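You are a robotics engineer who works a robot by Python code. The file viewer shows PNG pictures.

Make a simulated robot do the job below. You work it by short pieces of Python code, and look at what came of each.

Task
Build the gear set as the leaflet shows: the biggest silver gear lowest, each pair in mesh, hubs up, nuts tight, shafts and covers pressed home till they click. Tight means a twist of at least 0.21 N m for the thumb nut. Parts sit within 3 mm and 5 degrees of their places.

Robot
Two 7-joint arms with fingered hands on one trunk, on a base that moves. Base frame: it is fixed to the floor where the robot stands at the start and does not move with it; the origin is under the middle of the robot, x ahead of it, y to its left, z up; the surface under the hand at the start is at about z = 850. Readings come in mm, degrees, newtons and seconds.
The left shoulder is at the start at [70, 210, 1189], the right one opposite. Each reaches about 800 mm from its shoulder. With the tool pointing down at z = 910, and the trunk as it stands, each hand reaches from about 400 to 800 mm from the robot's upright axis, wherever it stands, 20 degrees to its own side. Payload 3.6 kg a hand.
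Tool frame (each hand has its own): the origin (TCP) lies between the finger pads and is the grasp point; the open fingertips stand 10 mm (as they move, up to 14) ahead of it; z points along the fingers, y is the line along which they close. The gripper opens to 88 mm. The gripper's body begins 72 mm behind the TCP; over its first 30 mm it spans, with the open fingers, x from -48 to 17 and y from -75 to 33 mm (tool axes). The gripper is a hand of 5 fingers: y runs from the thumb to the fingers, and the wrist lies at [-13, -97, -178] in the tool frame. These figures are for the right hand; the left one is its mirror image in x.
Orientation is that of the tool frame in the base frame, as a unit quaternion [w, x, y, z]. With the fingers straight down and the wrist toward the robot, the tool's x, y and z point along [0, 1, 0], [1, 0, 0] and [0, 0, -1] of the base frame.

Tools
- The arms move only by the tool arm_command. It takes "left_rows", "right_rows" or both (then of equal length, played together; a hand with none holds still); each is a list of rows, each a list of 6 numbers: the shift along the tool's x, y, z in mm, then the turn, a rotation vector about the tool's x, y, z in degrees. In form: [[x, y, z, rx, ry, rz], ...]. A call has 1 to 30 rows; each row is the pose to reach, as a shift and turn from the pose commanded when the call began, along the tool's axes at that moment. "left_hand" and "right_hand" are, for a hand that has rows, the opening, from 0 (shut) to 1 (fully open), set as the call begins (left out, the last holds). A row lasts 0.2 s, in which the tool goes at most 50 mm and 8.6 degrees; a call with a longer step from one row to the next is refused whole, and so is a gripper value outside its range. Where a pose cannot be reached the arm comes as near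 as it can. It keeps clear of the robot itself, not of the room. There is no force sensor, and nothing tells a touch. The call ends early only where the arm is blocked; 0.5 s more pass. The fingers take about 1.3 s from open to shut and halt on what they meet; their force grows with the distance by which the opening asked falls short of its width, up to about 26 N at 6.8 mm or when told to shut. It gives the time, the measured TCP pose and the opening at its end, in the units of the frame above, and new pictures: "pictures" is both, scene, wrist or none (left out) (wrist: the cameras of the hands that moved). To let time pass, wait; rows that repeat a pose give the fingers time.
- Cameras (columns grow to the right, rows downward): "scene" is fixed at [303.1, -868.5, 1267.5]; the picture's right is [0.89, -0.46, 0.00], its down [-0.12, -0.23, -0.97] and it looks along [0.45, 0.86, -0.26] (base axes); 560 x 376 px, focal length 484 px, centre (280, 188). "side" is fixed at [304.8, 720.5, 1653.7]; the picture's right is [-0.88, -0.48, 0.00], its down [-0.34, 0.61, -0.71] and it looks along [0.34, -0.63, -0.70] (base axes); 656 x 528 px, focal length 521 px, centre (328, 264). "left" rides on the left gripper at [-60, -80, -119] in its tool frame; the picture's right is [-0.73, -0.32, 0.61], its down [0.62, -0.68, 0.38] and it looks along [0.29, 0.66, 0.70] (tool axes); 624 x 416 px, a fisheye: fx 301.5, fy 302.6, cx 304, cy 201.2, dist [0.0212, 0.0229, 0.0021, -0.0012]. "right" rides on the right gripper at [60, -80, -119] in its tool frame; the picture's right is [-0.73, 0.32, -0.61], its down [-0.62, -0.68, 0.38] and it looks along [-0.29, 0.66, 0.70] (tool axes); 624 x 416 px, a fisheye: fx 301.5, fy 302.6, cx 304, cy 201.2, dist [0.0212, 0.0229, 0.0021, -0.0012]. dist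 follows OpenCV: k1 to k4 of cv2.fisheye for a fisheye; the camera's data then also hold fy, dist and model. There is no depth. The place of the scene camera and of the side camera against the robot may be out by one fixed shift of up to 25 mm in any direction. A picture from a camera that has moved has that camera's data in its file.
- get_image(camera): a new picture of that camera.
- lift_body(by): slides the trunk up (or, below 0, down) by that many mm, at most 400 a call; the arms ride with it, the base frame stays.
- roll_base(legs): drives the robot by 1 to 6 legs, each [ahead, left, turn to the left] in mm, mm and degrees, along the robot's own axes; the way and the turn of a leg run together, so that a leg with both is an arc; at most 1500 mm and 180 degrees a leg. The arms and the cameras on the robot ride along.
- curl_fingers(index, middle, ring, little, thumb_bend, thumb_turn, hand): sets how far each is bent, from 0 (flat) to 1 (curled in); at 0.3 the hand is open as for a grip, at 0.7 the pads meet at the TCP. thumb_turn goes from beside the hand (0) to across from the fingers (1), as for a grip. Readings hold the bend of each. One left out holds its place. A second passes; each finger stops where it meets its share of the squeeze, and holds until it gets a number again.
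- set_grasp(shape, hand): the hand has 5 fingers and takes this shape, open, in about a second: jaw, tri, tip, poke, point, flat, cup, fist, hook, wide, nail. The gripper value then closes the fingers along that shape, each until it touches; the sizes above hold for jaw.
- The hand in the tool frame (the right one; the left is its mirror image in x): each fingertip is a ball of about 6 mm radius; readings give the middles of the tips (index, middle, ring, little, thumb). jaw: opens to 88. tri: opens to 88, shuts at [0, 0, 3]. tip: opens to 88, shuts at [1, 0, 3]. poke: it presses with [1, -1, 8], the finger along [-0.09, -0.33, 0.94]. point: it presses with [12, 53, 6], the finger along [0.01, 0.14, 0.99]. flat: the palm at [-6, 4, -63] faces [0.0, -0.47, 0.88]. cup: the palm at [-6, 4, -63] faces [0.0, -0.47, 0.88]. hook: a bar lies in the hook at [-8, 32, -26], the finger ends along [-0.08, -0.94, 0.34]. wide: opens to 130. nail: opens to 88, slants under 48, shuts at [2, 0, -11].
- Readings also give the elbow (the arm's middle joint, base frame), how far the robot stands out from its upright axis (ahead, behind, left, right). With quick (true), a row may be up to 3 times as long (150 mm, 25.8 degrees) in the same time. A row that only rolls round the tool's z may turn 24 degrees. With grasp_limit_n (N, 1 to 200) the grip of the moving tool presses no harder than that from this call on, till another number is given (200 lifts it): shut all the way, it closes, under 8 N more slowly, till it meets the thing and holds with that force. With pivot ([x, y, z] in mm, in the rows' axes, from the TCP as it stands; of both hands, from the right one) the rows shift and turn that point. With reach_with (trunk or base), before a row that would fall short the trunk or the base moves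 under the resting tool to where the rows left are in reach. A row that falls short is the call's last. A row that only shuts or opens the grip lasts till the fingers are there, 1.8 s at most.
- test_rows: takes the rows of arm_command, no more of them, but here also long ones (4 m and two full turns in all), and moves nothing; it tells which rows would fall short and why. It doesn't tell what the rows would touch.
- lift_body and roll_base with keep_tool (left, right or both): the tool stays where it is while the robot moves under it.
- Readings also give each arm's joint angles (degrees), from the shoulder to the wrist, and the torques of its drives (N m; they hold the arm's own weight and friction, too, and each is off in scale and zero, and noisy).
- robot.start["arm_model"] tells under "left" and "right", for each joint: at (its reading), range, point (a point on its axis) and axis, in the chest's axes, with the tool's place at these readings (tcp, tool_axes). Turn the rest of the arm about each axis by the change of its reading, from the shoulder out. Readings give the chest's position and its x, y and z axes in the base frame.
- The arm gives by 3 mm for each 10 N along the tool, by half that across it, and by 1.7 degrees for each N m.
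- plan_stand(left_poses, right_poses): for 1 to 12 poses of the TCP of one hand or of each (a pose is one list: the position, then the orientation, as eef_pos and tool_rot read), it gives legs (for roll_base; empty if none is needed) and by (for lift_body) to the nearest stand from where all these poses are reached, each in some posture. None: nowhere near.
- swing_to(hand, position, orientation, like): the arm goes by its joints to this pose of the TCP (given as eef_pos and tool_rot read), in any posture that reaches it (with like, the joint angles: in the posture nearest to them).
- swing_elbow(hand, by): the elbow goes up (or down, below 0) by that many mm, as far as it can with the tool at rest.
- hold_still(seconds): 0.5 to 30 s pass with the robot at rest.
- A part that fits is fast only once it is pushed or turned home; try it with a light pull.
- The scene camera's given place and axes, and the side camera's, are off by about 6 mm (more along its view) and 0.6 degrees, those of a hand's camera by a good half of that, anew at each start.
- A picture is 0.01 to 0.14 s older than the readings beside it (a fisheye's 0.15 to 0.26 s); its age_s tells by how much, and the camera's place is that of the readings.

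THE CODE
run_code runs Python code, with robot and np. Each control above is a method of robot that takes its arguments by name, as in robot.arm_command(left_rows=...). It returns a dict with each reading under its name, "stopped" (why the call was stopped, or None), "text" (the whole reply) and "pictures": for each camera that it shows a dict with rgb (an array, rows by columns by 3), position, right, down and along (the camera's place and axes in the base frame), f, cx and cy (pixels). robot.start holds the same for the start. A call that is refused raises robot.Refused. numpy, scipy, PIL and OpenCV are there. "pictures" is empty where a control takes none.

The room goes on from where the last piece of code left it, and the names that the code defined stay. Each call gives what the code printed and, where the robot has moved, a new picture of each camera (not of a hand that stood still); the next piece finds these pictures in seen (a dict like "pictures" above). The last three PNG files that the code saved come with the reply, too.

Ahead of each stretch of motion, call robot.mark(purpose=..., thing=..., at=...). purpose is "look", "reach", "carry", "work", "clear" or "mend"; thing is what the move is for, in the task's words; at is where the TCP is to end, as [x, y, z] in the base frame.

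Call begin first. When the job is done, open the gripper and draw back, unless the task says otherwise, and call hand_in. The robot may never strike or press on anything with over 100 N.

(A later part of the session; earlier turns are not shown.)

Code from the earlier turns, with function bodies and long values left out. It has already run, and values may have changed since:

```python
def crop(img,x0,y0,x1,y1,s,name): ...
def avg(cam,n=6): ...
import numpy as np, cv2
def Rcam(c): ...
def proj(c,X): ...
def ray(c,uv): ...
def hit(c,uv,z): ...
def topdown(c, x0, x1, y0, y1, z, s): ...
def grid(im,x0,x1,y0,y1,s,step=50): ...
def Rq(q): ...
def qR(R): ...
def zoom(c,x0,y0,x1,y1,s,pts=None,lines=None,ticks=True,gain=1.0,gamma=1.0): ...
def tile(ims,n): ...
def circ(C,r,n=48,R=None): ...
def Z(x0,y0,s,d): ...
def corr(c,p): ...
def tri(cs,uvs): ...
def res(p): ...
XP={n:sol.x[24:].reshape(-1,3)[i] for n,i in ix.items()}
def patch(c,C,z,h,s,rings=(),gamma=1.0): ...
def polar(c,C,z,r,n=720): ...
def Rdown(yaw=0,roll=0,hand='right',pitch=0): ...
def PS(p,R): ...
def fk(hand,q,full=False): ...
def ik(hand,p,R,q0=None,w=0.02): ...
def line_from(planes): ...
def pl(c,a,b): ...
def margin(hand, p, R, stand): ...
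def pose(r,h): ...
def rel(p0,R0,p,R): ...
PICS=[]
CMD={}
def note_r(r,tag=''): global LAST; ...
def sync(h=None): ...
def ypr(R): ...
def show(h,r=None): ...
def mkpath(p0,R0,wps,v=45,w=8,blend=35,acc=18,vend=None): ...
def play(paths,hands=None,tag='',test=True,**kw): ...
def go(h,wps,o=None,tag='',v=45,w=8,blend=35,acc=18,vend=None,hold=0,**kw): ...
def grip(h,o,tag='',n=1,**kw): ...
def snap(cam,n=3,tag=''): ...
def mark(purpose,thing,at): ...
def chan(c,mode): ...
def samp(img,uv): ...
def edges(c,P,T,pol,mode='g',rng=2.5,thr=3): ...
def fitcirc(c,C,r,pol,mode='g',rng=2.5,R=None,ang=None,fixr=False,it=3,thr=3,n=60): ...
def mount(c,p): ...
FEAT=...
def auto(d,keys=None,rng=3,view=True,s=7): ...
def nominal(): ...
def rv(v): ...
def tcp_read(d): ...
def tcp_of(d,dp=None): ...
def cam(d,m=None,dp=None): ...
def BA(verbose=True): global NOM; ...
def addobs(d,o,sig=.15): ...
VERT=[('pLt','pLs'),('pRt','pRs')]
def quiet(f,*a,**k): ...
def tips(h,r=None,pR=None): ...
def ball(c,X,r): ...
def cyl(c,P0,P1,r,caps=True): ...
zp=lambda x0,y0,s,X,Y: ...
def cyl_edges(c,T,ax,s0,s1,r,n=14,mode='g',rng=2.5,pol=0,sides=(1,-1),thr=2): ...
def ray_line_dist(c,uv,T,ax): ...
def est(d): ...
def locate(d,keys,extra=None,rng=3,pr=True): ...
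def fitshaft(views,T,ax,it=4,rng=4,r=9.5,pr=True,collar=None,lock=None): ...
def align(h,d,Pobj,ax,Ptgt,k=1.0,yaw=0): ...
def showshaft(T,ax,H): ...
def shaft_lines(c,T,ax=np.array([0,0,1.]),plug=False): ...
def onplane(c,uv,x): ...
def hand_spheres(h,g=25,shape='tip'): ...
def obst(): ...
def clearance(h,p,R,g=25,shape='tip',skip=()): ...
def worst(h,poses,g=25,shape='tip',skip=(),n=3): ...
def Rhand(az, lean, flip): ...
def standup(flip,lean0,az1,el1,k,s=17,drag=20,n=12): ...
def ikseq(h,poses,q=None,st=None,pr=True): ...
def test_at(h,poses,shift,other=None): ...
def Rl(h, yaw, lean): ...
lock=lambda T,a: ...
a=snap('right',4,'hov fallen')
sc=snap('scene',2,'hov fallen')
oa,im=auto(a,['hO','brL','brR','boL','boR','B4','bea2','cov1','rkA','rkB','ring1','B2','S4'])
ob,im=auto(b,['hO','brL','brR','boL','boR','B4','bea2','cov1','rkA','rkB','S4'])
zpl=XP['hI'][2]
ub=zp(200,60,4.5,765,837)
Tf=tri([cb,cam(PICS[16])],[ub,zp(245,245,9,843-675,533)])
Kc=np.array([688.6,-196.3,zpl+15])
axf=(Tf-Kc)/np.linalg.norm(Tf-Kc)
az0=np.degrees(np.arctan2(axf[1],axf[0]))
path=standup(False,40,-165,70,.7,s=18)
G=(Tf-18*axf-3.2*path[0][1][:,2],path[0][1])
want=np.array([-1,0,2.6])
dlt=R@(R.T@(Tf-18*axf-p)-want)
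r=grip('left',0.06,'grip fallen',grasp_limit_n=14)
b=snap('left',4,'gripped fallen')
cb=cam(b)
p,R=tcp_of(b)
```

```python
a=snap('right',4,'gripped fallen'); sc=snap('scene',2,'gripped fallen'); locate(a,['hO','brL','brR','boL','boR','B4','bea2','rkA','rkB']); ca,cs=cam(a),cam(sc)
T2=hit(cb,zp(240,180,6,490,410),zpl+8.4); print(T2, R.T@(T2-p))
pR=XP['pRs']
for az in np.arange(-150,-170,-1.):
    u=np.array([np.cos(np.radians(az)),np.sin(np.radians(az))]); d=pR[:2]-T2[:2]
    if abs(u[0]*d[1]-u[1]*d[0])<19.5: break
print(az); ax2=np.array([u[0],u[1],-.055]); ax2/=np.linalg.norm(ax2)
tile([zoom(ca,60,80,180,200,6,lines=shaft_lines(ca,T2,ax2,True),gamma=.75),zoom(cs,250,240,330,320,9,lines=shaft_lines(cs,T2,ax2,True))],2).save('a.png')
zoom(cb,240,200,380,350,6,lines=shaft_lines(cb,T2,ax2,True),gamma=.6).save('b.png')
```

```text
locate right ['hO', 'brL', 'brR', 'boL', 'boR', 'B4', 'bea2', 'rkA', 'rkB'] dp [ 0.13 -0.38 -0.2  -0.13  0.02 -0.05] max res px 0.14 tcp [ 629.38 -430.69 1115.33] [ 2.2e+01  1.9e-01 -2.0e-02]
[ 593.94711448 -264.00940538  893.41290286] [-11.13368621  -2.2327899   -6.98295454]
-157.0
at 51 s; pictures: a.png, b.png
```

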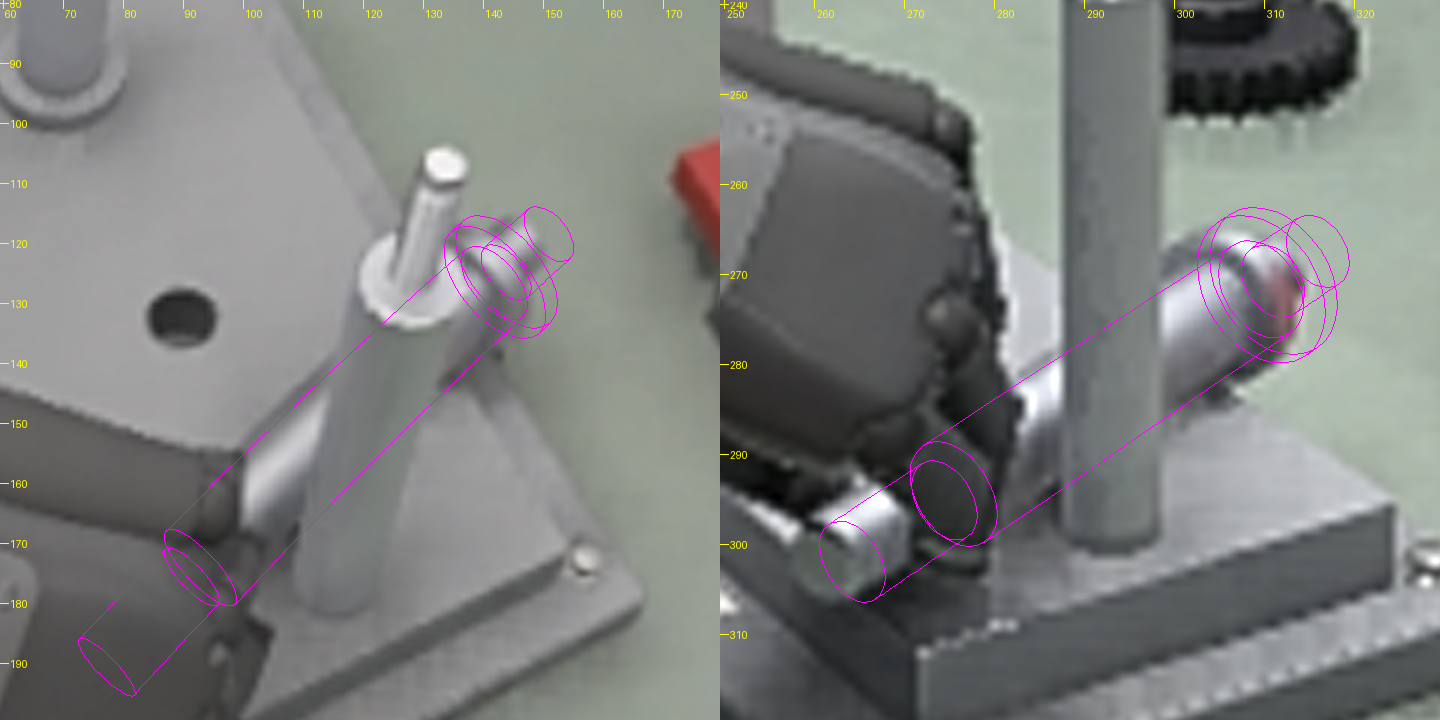

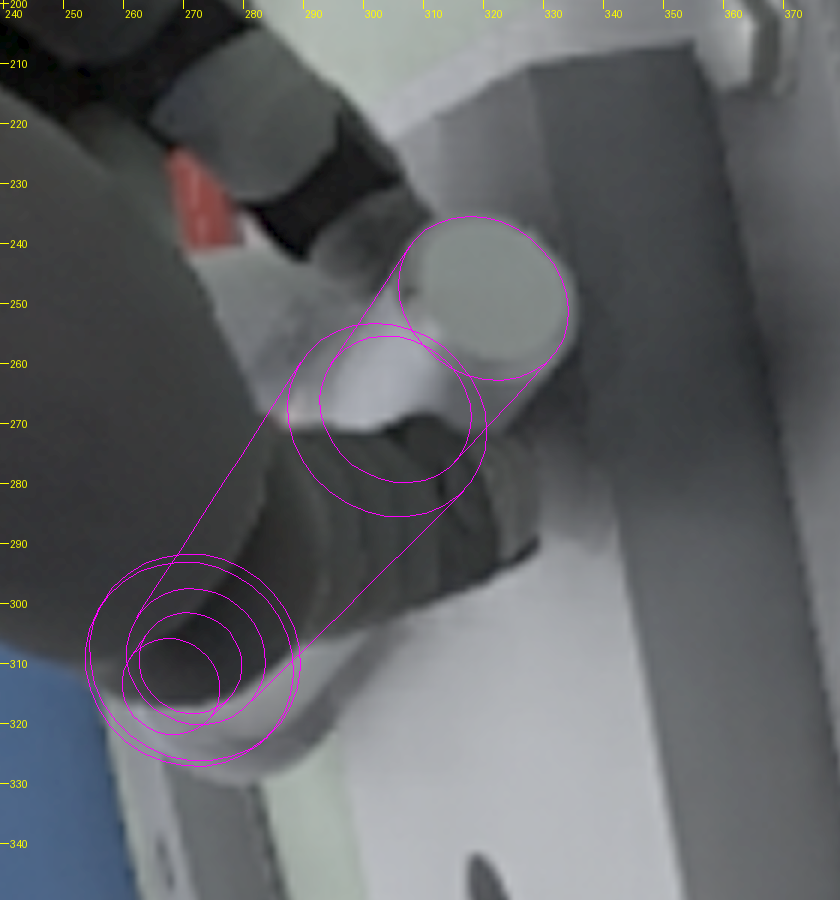

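```python
T2=hit(cb,zp(240,180,6,490,410),zpl+9.85); az2=-156.; ax2=np.array([np.cos(np.radians(az2)),np.sin(np.radians(az2)),0])
tile([zoom(ca,60,80,180,200,6,lines=shaft_lines(ca,T2,ax2,True),gamma=.75),zoom(cs,250,240,330,320,9,lines=shaft_lines(cs,T2,ax2,True))],2).save('a.png')
p,R=tcp_of(b); Pp=p+2.6*R[:,2]; s_p=(T2-Pp)@ax2; print(T2,'pinch s',s_p,'off axis',Pp-(T2-s_p*ax2))
sE=(693.8-T2[0])/-ax2[0]; E=T2-sE*ax2; E[2]=zpl; Rr=sE-s_p; print(E,Rr)
def arcpose(el,az,rad,haz,lean):
    u=np.array([np.cos(np.radians(az)),np.sin(np.radians(az)),0]); e=np.radians(el); Zz=np.array([0,0,1.])
    R=Rhand(haz,lean,False); return E+9.85*(Zz*np.cos(e)-u*np.sin(e))+rad*(u*np.cos(e)+Zz*np.sin(e))-2.6*R[:,2],R
ts=np.linspace(0,1,15)[1:]; sm=lambda t:t*t*(3-2*t)
path=[arcpose(42*sm(t),az2-30*sm(min(1,t*1.15)),Rr+3*t,az0+(-176-az0)*sm(min(1,t*1.2)),40-32*sm(t)) for t in ts]
off=arcpose(0,az2,Rr,az0,40)[0]-p; print('start offset',off)
path=[(P-off,R_) for P,R_ in path]
print(worst('left',path,11),path[-1][0])
nxt=[(np.array([640,-204,z]),Rhand(-170,l,False)) for z,l in((990,-5),(1005,-15),(1025,-25))]
print(worst('left',nxt,11)); ikseq('left',path[3::3]+nxt)
print(robot.test_rows(left_rows=[rel(*CMD['left'],*q) for q in path+nxt])['text'])
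```

```text
[ 590.41339507 -264.11925414  894.86290286] pinch s 18.097246789328338 off axis [ 0.14322462 -0.32168776 -1.6645131 ]
[ 693.8        -218.08857195  885.01290286] 95.0734816770255
start offset [-0.14802025  0.3209493   1.66091302]
[('plate', np.float64(2.3), 0, [-1.0, 11.0, 3.0]), ('postR', np.float64(7.8), 3, [36.0, 20.0, -33.0]), ('studR', np.float64(12.7), 9, [36.0, 25.0, -66.0])] [ 627.65834145 -211.50537597  958.87063161]
[('studR', np.float64(17.6), 0, [-4.0, 30.0, -28.0]), ('postR', np.float64(24.2), 0, [-3.0, 22.0, -13.0]), ('shItip', np.float64(40.2), 0, [-0.0, -27.0, -39.0])]
    [ 603. -245.  909.] [  69.    2. -106.   92.   17.  -65.   40.] err 0.0 margin 16.0 elbow [ 480.   80. 1150.] wrist [ 480. -200. 1064.]
    [ 607. -227.  930.] [  75.   11. -105.   96.   34.  -47.   27.] err 0.0 margin 34.0 elbow [ 491.  128. 1185.] wrist [ 522. -150. 1097.]
    [ 618. -214.  948.] [  79.   15. -103.   91.   65.  -37.   -3.] err 0.0 margin 38.0 elbow [ 493.  148. 1204.] wrist [ 577. -121. 1123.]
    [ 627. -211.  958.] [ 78.  15. -98.  85.  81. -40. -18.] err 0.0 margin 38.0 elbow [ 493.  146. 1201.] wrist [ 607. -116. 1136.]
    [ 640 -204  990] [ 77.  14. -90.  76.  97. -50. -23.] err 0.0 margin 31.0 elbow [ 494.  141. 1202.] wrist [ 651. -104. 1166.]
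    [ 640 -204 1005] [ 76.  11. -85.  67. 107. -59. -28.] err 0.0 margin 22.0 elbow [ 495.  126. 1198.] wrist [ 680.  -98. 1173.]
    [ 640 -204 1025] [ 76.   7. -81.  57. 115. -68. -31.] err 0.0 margin 13.0 elbow [ 496.  107. 1199.] wrist [ 708.  -94. 1181.]
every row is in reach
left fingertips at the last pose, as now bent (base frame): [[639.0, -214.0, 1022.0], [666.0, -197.0, 1064.0], [680.0, -190.0, 1063.0], [690.0, -188.0, 1063.0], [639.0, -192.0, 1021.0]]
at 51 s; pictures: scene, side, a.png
```

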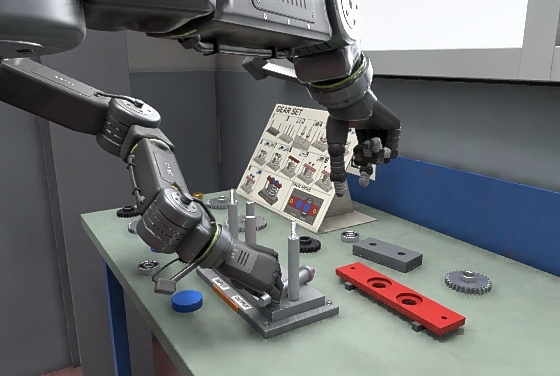

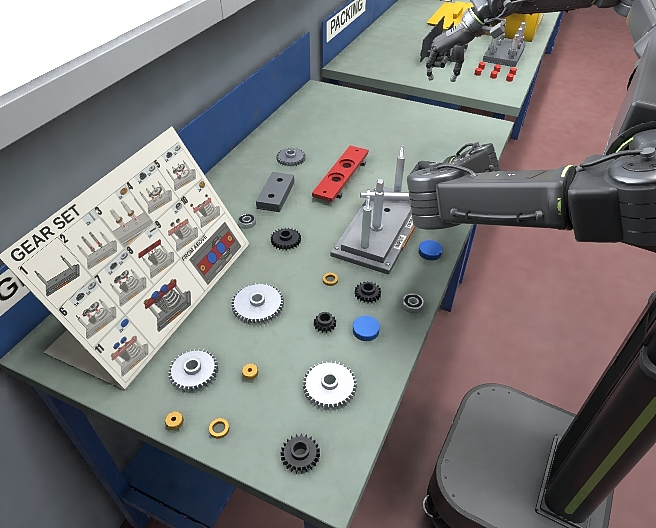

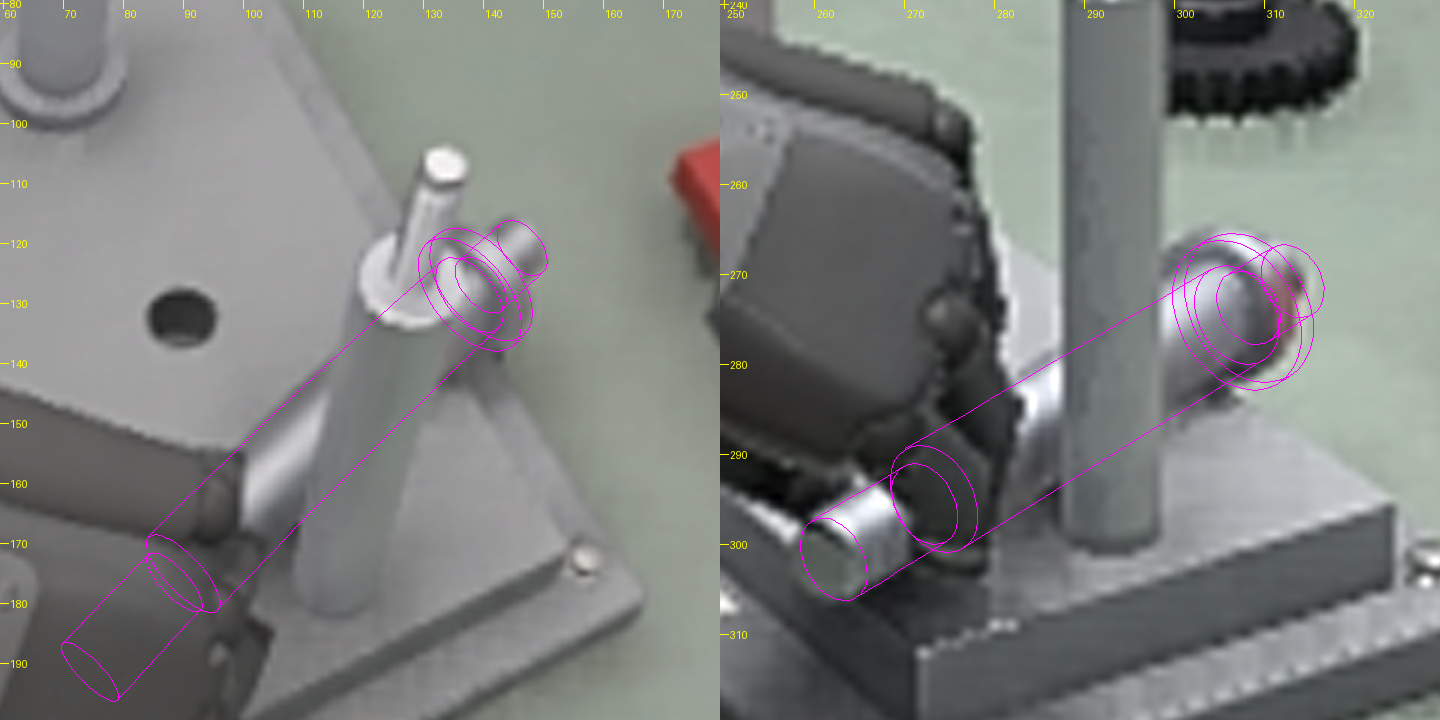

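```python
est(b)
r=play({'left':path},tag='standup1'); print(r['left_fingertips'],r['left_bend'])
a=snap('right',4,'standup1'); b=snap('left',4,'standup1'); sc=snap('scene',2,'standup1')
locate(a,['hO','brL','brR','boL','boR','B4','bea2','rkA','rkB']); ca,cb,cs=cam(a),cam(b),cam(sc)
tile([zoom(ca,40,50,180,190,5,gamma=.7),zoom(cs,210,180,350,320,5,gamma=.8)],2).save('a.png')
zoom(cb,220,160,450,350,5,gamma=.6).save('b.png')
```

```text
left t=54.6 pos [ 628.8 -211.6  958.4] ypr [-85.75   8.01   0.53] gap 10.9 | meas-cmd [ 1.1 -0.1 -0.5] rot [-0.07 -0.03  0.25]
   q [81.0, 14.8, -101.6, 86.0, 83.7, -37.8, -16.2] tq [14.6, -2.76, 7.32, 2.64, 0.32, 0.64, 0.09] stopped None
[[-9.9, 10.6, 3.8], [6.4, -1.8, -49.8], [21.8, -4.0, -55.7], [30.9, -5.1, -59.1], [0.2, -8.1, 0.9]] [0.65, 1.0, 1.0, 1.0, 0.64, 1.0]
locate right ['hO', 'brL', 'brR', 'boL', 'boR', 'B4', 'bea2', 'rkA', 'rkB'] dp [ 0.03 -0.29  0.47 -0.   -0.08 -0.01] max res px 0.21 tcp [ 629.88 -430.41 1114.76] [22.05  0.19  0.09]
at 55 s; pictures: scene, left, side, a.png, b.png
```

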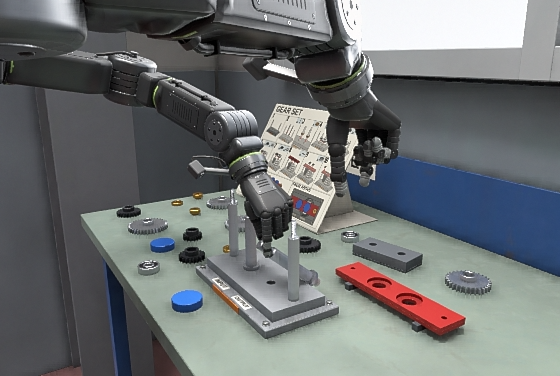

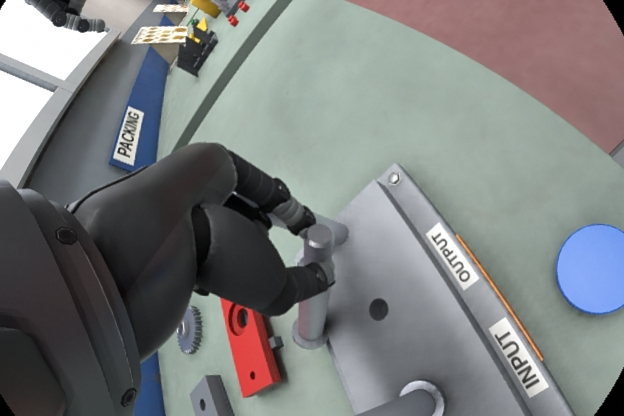

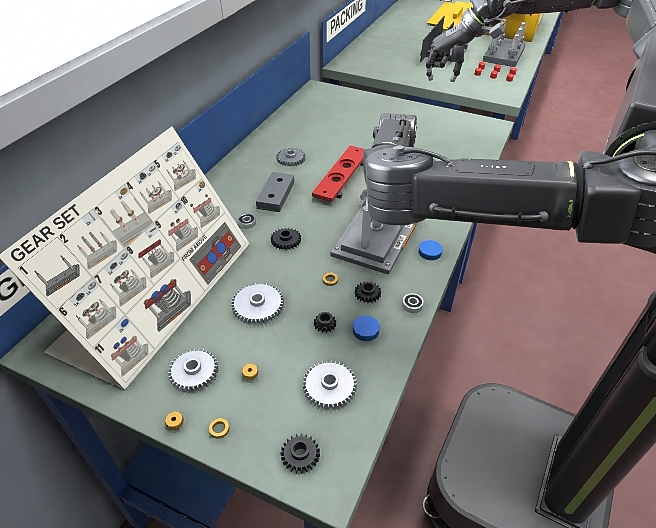

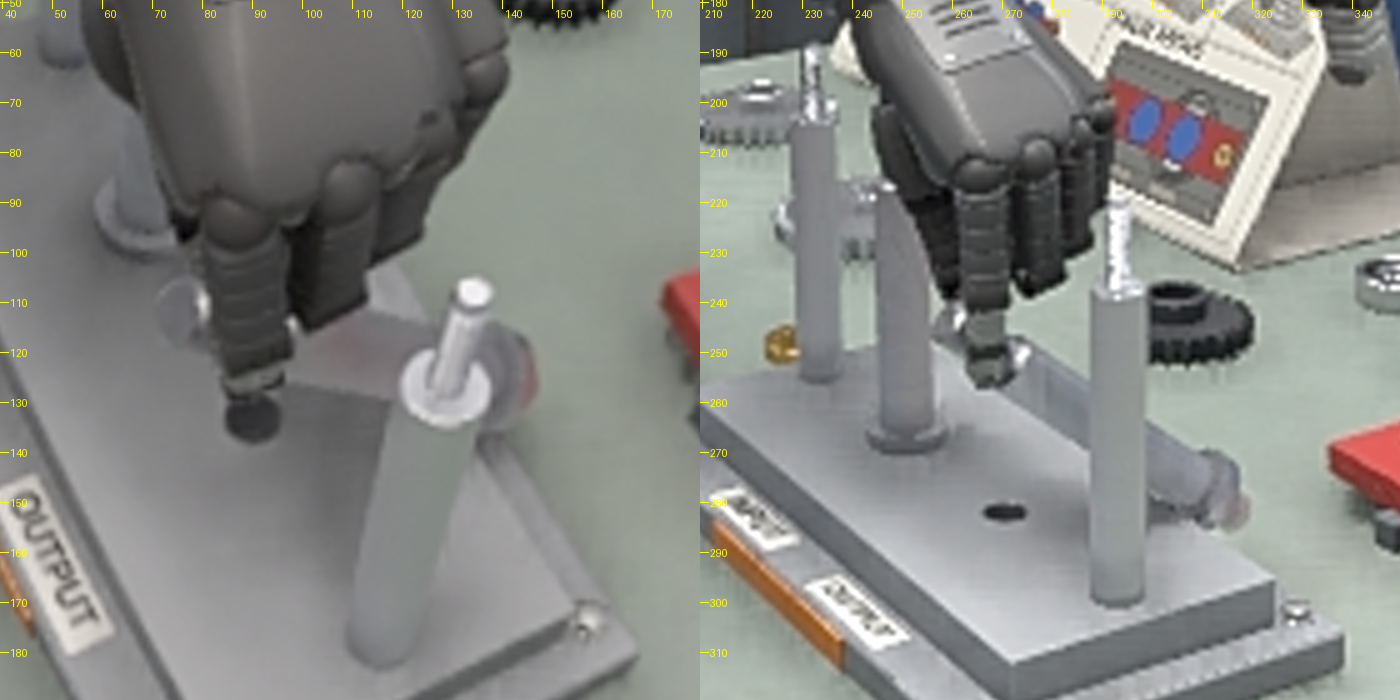

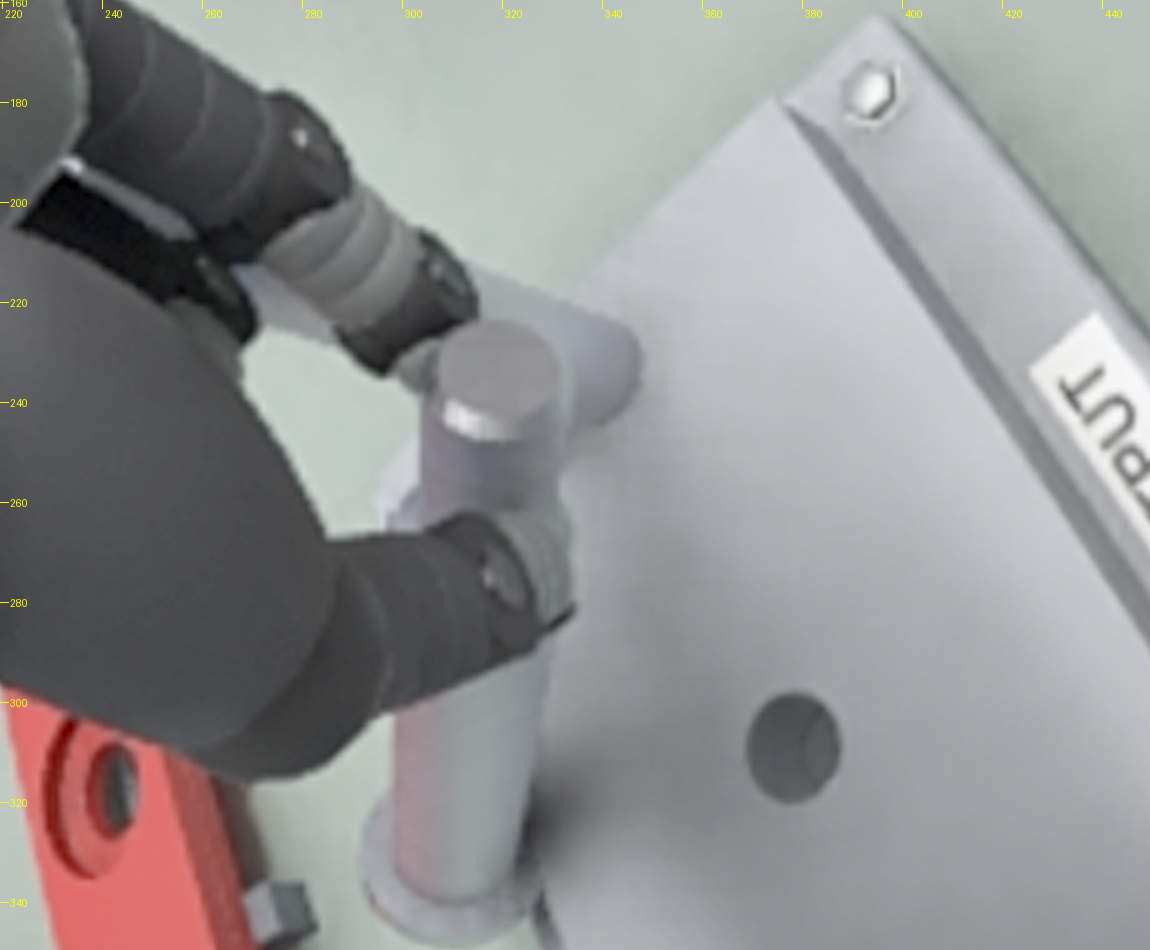

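```python
r=play({'left':[CMD['left']]*3},tag='ease',test=False,grasp_limit_n=8); print(r['left_fingertips'],r['left_bend'])
b=snap('left',4,'ease'); zoom(cam(b),220,160,450,350,5,gamma=.6).save('b.png')
```

```text
left t=55.5 pos [ 628.3 -212.   960.4] ypr [-85.99   8.02   0.39] gap 11.6 | meas-cmd [ 0.6 -0.5  1.5] rot [-0.16 -0.04  0.01]
   q [81.0, 14.8, -101.6, 86.1, 83.8, -37.8, -16.4] tq [14.43, -1.82, 7.17, 1.77, 0.15, 0.51, 0.11] stopped None
[[-1.0, 9.8, 3.5], [6.4, -1.8, -49.8], [21.8, -4.0, -55.7], [30.9, -5.1, -59.1], [-2.6, -11.9, 1.7]] [0.66, 1.0, 1.0, 1.0, 0.64, 1.0]
at 56 s; pictures: scene, side, b.png
```

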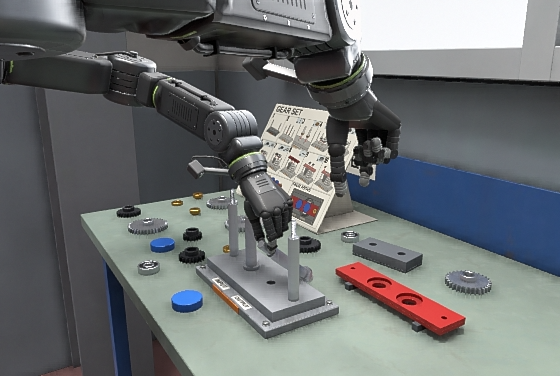

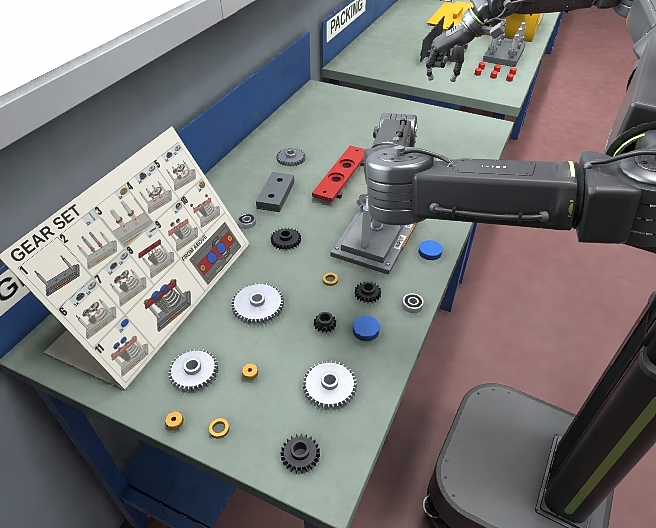

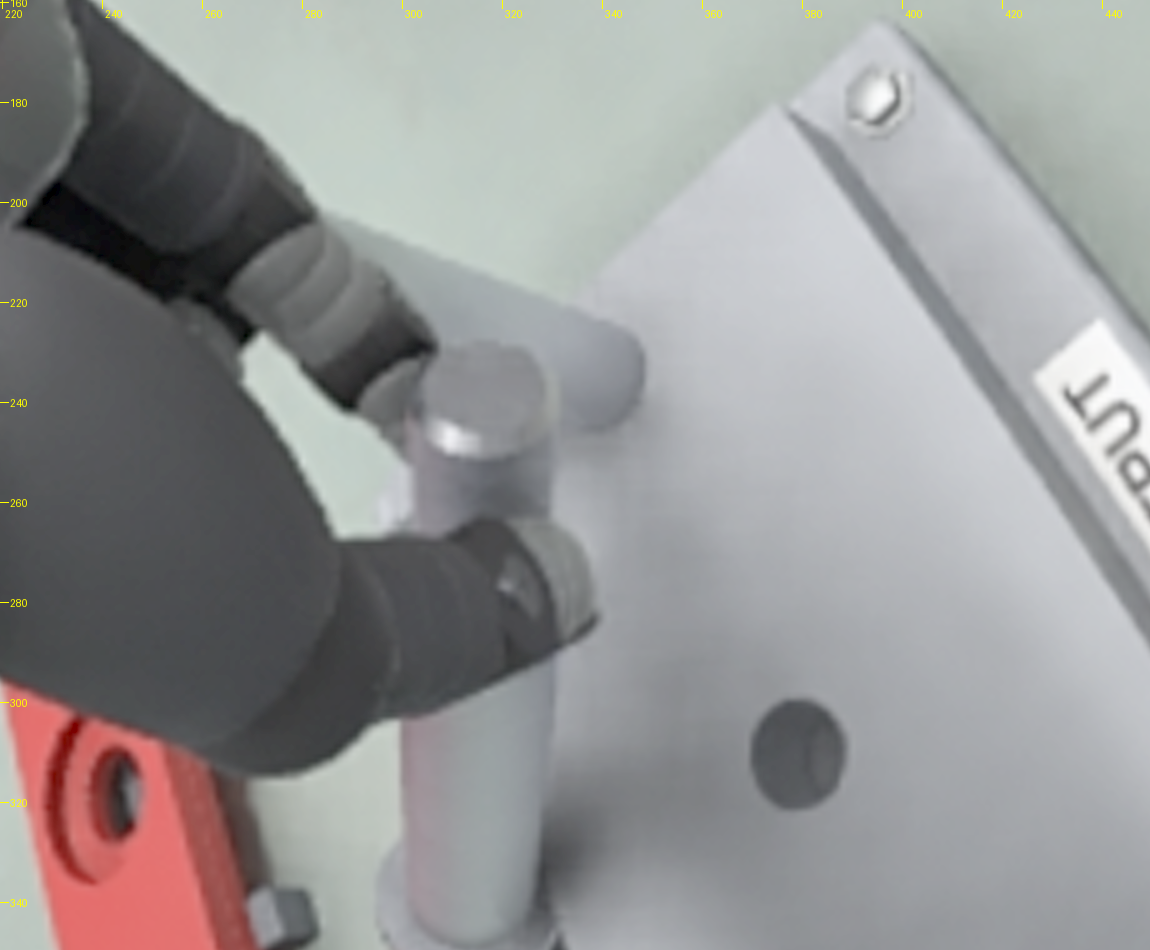

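```python
a=snap('right',4,'ease'); sc=snap('scene',2,'ease'); locate(a,['brL','brR','boL','boR','B4','bea2','rkA','rkB']); locate(b,['hO','brL','rkA','rkB','boL']); ca,cb,cs=cam(a),cam(b),cam(sc)
p,R=tcp_of(b); Pp=p+R@np.array([-1.8,-1,2.6])
el=np.radians(42); az=np.radians(-180); ax3=np.array([np.cos(az)*np.cos(el),np.sin(az)*np.cos(el),np.sin(el)]); T3=Pp+18*ax3
ut=zp(220,160,5,483,385)
lock=lambda T,a:(proj(cb,T)-ut)/.2
T3,ax3=fitshaft([(cb,55,110,9.85,(1,-1)),(cs,35,60,9.85,(1,-1)),(cs,95,115,9.85,(1,-1)),(ca,35,70,9.85,(1,-1))],T3,ax3,rng=4,lock=lock)
print('pinch s',(T3-Pp)@ax3,'off',Pp-(T3-((T3-Pp)@ax3)*ax3),'el',np.degrees(np.arcsin(ax3[2])),'az',np.degrees(np.arctan2(ax3[1],ax3[0])))
tile([zoom(ca,40,50,180,190,5,gamma=.7,lines=shaft_lines(ca,T3,ax3,True)),zoom(cs,210,180,350,320,5,gamma=.8,lines=shaft_lines(cs,T3,ax3,True))],2).save('a.png')
zoom(cb,250,200,400,370,5,gamma=.6,lines=shaft_lines(cb,T3,ax3,True)).save('b.png')
```

```text
locate right ['brL', 'brR', 'boL', 'boR', 'B4', 'bea2', 'rkA', 'rkB'] dp [ 0.33 -0.16  0.33 -0.03 -0.1   0.01] max res px 0.16 tcp [ 629.64 -430.52 1114.73] [22.07  0.22  0.07]
locate left ['hO', 'brL', 'rkB', 'boL'] dp [-0.38  0.49 -0.46  0.02  0.05  0.04] max res px 0.08 tcp [ 628.11 -212.49  959.13] [-85.88   8.01   0.51]
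shaft top [ 615.36 -217.23  965.97] tilt deg [-42.74  -9.85] end [ 720.53 -192.98  875.24] n [38, 40, 25, 32] bias [ 0.13  0.13 -0.22 -0.3 ] rms 0.9
pinch s 15.591417875900978 off [-0.3628951   2.94957248  0.36759282] el 40.05165323763953 az -167.01750816856347
at 56 s; pictures: a.png, b.png
```

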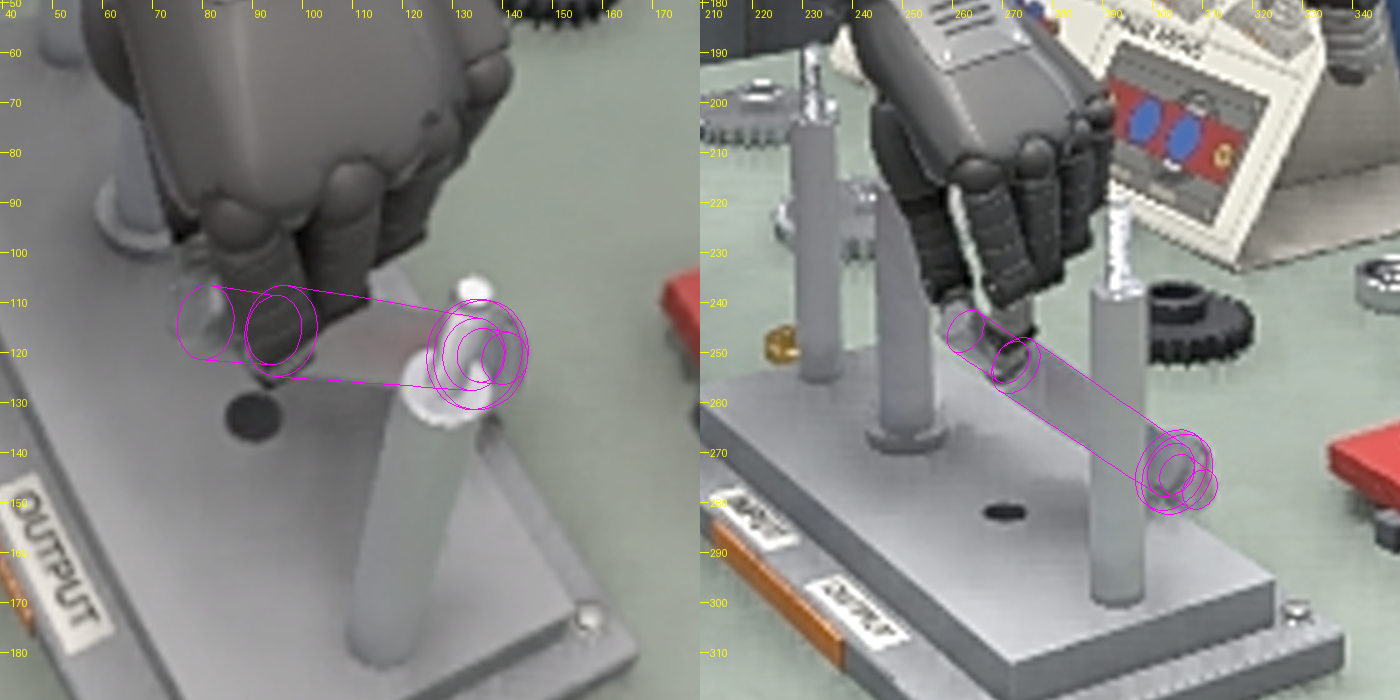

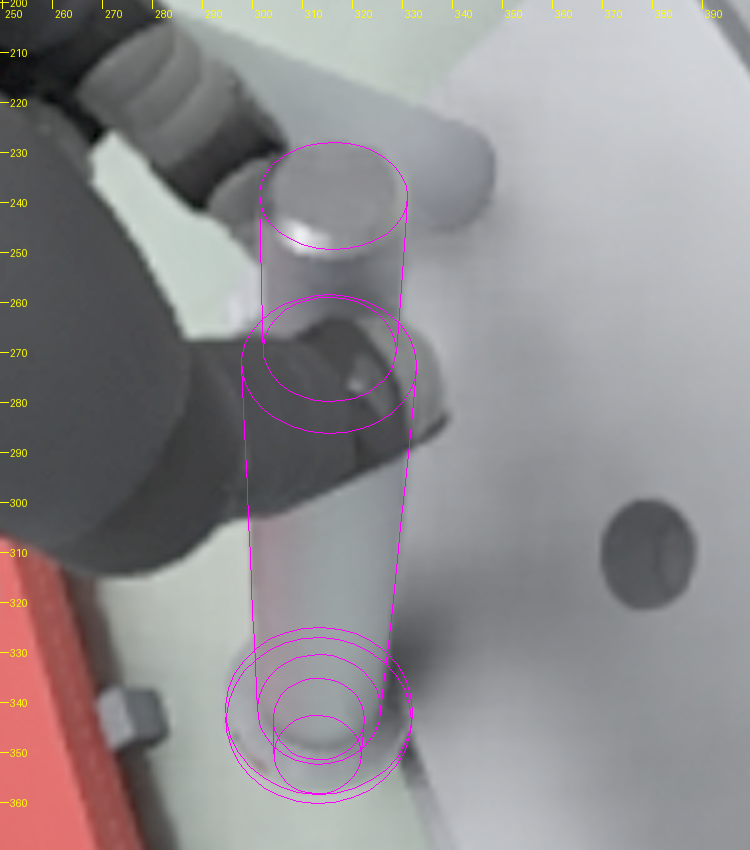

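```python
est(b); p,R=CMD['left']
wps=[(np.array([644,-206,979.]),Rhand(-172,-8,False)),(np.array([644,-200,1000.]),Rhand(-170,-16,False)),(np.array([643,-196,1024.]),Rhand(-166,-20,False))]
path=mkpath(p,R,wps,v=6,w=2.6,acc=3,blend=8); print(len(path),worst('left',path,11))
r=play({'left':path+[path[-1]]*2},tag='standup2'); print(r['left_fingertips'],r['left_bend'])
a=snap('right',4,'standup2'); b=snap('left',4,'standup2'); sc=snap('scene',2,'standup2')
locate(a,['brL','brR','boL','boR','B4','bea2','rkA','rkB']); ca,cb,cs=cam(a),cam(b),cam(sc)
tile([zoom(ca,40,10,180,170,5,gamma=.7),zoom(cs,210,160,350,320,5,gamma=.8)],2).save('a.png')
zoom(cb,220,160,480,380,4.5,gamma=.6).save('b.png')
```

```text
16 [('postR', np.float64(8.3), 0, [22.0, 27.0, -29.0]), ('studR', np.float64(12.7), 0, [22.0, 26.0, -57.0]), ('shItip', np.float64(36.8), 0, [13.0, -45.0, -110.0])]
left t=59.3 pos [ 643.3 -193.3 1023.3] ypr [-76.05 -19.25  -4.48] gap 11.0 | meas-cmd [ 0.3  2.7 -0.7] rot [ 0.26 -0.13 -0.05]
   q [80.2, 14.0, -88.8, 69.1, 114.5, -58.1, -24.7] tq [16.74, -1.0, 7.33, 1.48, 0.63, 0.29, 0.06] stopped None
[[-0.4, 11.2, 2.4], [6.4, -1.8, -49.8], [21.8, -4.0, -55.7], [30.9, -5.1, -59.1], [-1.5, -12.4, 1.7]] [0.65, 1.0, 1.0, 1.0, 0.64, 1.0]
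locate right ['brL', 'brR', 'boL', 'boR', 'bea2', 'rkA', 'rkB'] dp [ 0.19  0.16  0.22  0.02 -0.06  0.03] max res px 0.1 tcp [ 630.05 -430.76 1114.72] [22.09  0.18  0.12]
at 59 s; pictures: scene, left, side, a.png, b.png
```

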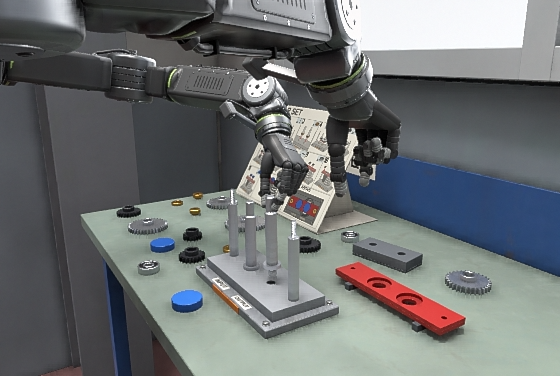

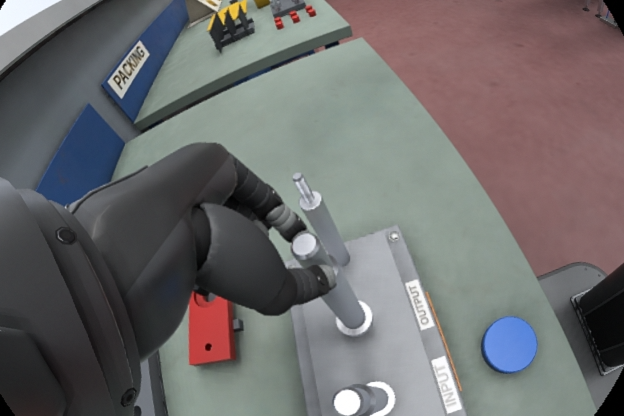

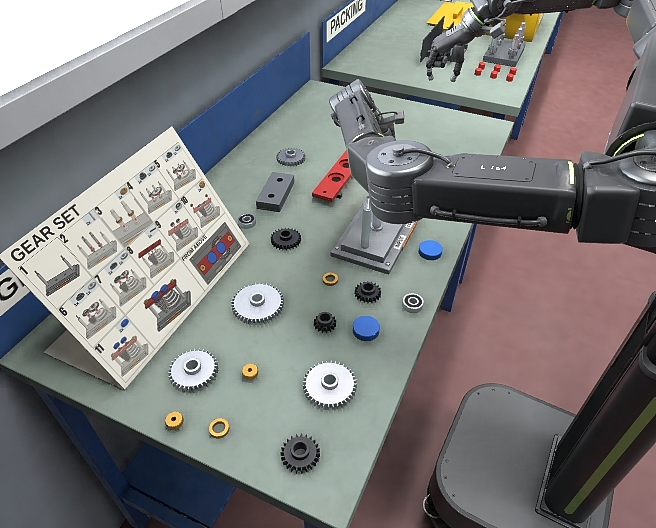

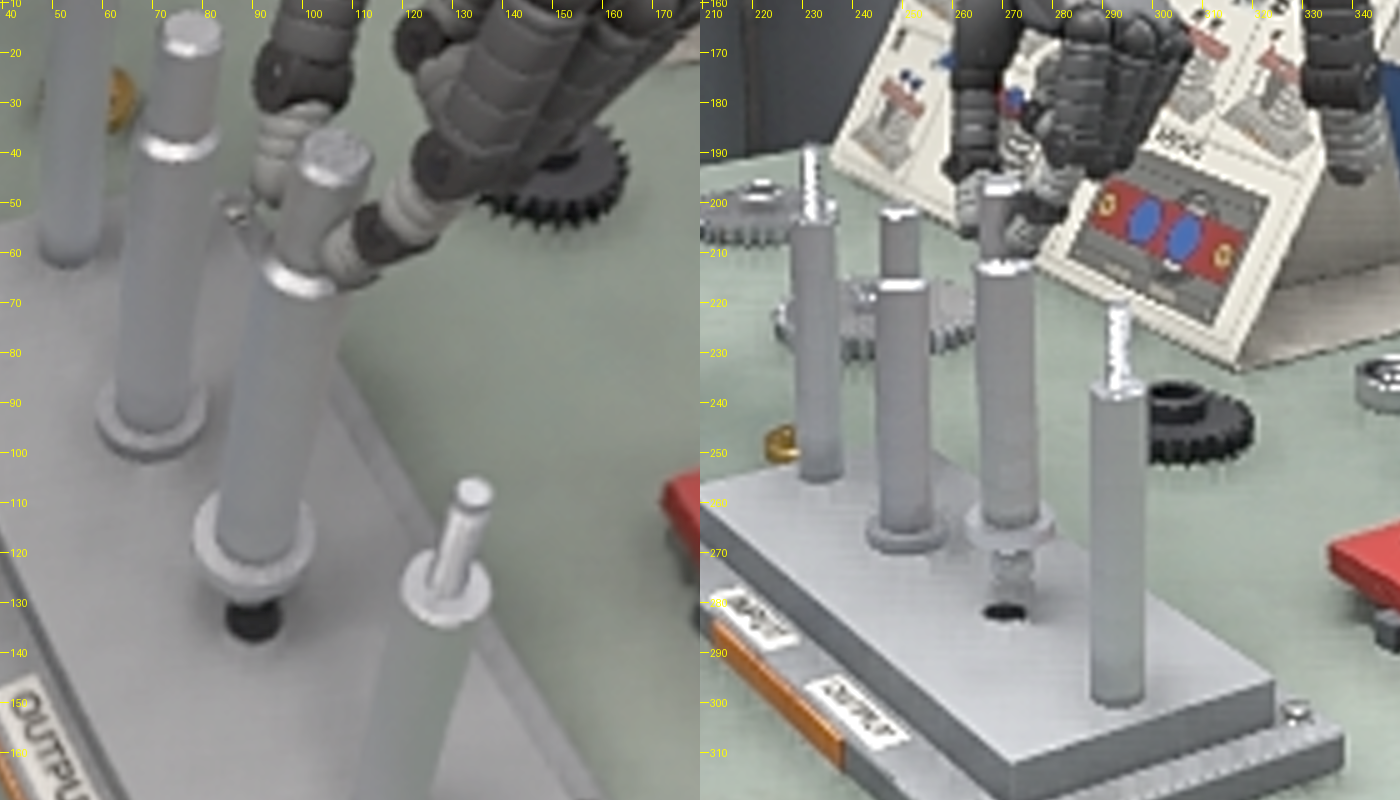

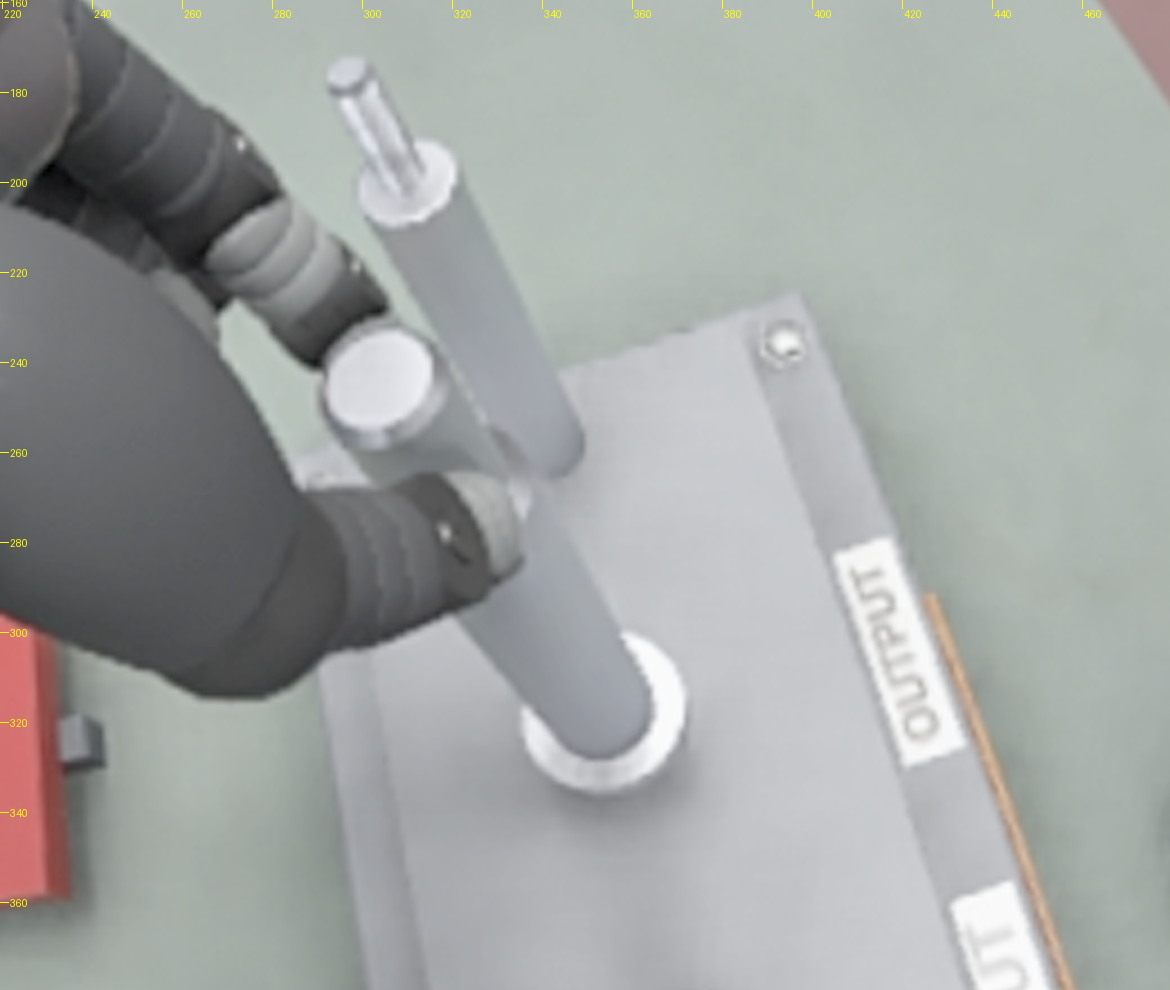

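```python
XP['tI']=XP['hI']+[0,0,127]; FEAT['tI']=(6,-1,'g'); FEAT['pRs']=(9,-1,'g'); FEAT['pLs']=(9,-1,'g'); VERT.append(('hI','tI'))
ob,im=auto(b,['tI','pRs','cov1','brL']); im.save('c.png'); addobs(b,ob,.2); addobs(b,{'pRt':zp(220,160,4.5,350,72)},.4)
for d in (PICS[43],PICS[44]):
    o,_=auto(d,['tI']); addobs(d,o,.25)
addobs(a,a['o'])
BA(); ca,cb,cs=cam(a),cam(b),cam(sc); H=XP['hO']; print(XP['tI']-XP['hI'])
p,R=tcp_of(b); T=p+R@np.array([-1,-.6,2])+[0,0,16]
def fitB(T,ax=(0,0,1.)):
    ft=fitcirc(cb,T,6,-1,'g',4); lock=(lambda T,a:(proj(cb,T)-ft['uv'])/.2) if ft and ft['share']>.7 and abs(ft['r']-6)<.5 else None
    print('top circle',None if ft is None else (round(ft['r'],2),ft['share']))
    return fitshaft([(cb,60,105,9.85,(1,-1)),(cs,34,112,9.85,(1,-1)),(ca,34,105,9.85,(1,-1))],T,np.array(ax),rng=3,collar=cb,lock=lock)
T,ax=fitB(T,(-.03,0,1)); print('hole',H,'err',(T-143*ax-H).round(2),'tcp',p); showshaft(T,ax,H)
```

```text
tI d [1.2 1. ] r 6.09 rms 0.14 share 0.82 
pRs d [1.  1.4] r 8.46 rms 0.19 share 0.87 
cov1 d [1.6 1.3] r 25.18 rms 0.21 share 0.98 
brL d [0.5 1.1] r 4.3 rms 0.15 share 1.0 
tI d [ 0.8 -0. ] r 6.13 rms 0.12 share 0.87 
tI d [ 0.6 -0.1] r 6.25 rms 0.15 share 0.7 
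BA rms 0.67 651 3
right mount shift (tool) [-1.19  1.59  0.73] rot [0.02 0.14 0.07] sd [0.58 0.45 0.48 0.04 0.04 0.04]
left mount shift (tool) [-1.85  0.63 -2.33] rot [ 0.   -0.08  0.03] sd [0.52 0.47 0.46 0.04 0.04 0.04]
47 left hov fallen [-0.26  0.12  0.02 -0.04 -0.03  0.04]
59 right standup2 [ 0.14  0.09  0.18  0.   -0.04  0.03]
60 left standup2 [-0.02 -0.36  0.37 -0.02  0.02  0.03]
hI [ 638.34 -123.16  883.95] [0.36 0.38 0.56] hO [ 642.94 -193.03  883.94]
  outlier 2 side B2 [0.3 0.9]
[1.72499379e-02 1.50426361e-02 1.27346022e+02]
top circle (np.float64(5.93), np.float64(0.9833333333333333))
shaft top [ 641.78 -195.31 1039.68] tilt deg [-1.01 -0.06] end [ 644.26 -195.15  898.7 ] n [40, 39, 22] bias [ 0.51 -0.01 -0.08] rms 0.86
hole [ 642.93765357 -193.03485965  883.94315157] err [ 1.36 -2.12 12.76] tcp [ 643.90488873 -193.88165845 1023.35034048]
at 59 s; pictures: c.png, a.png, b.png
```

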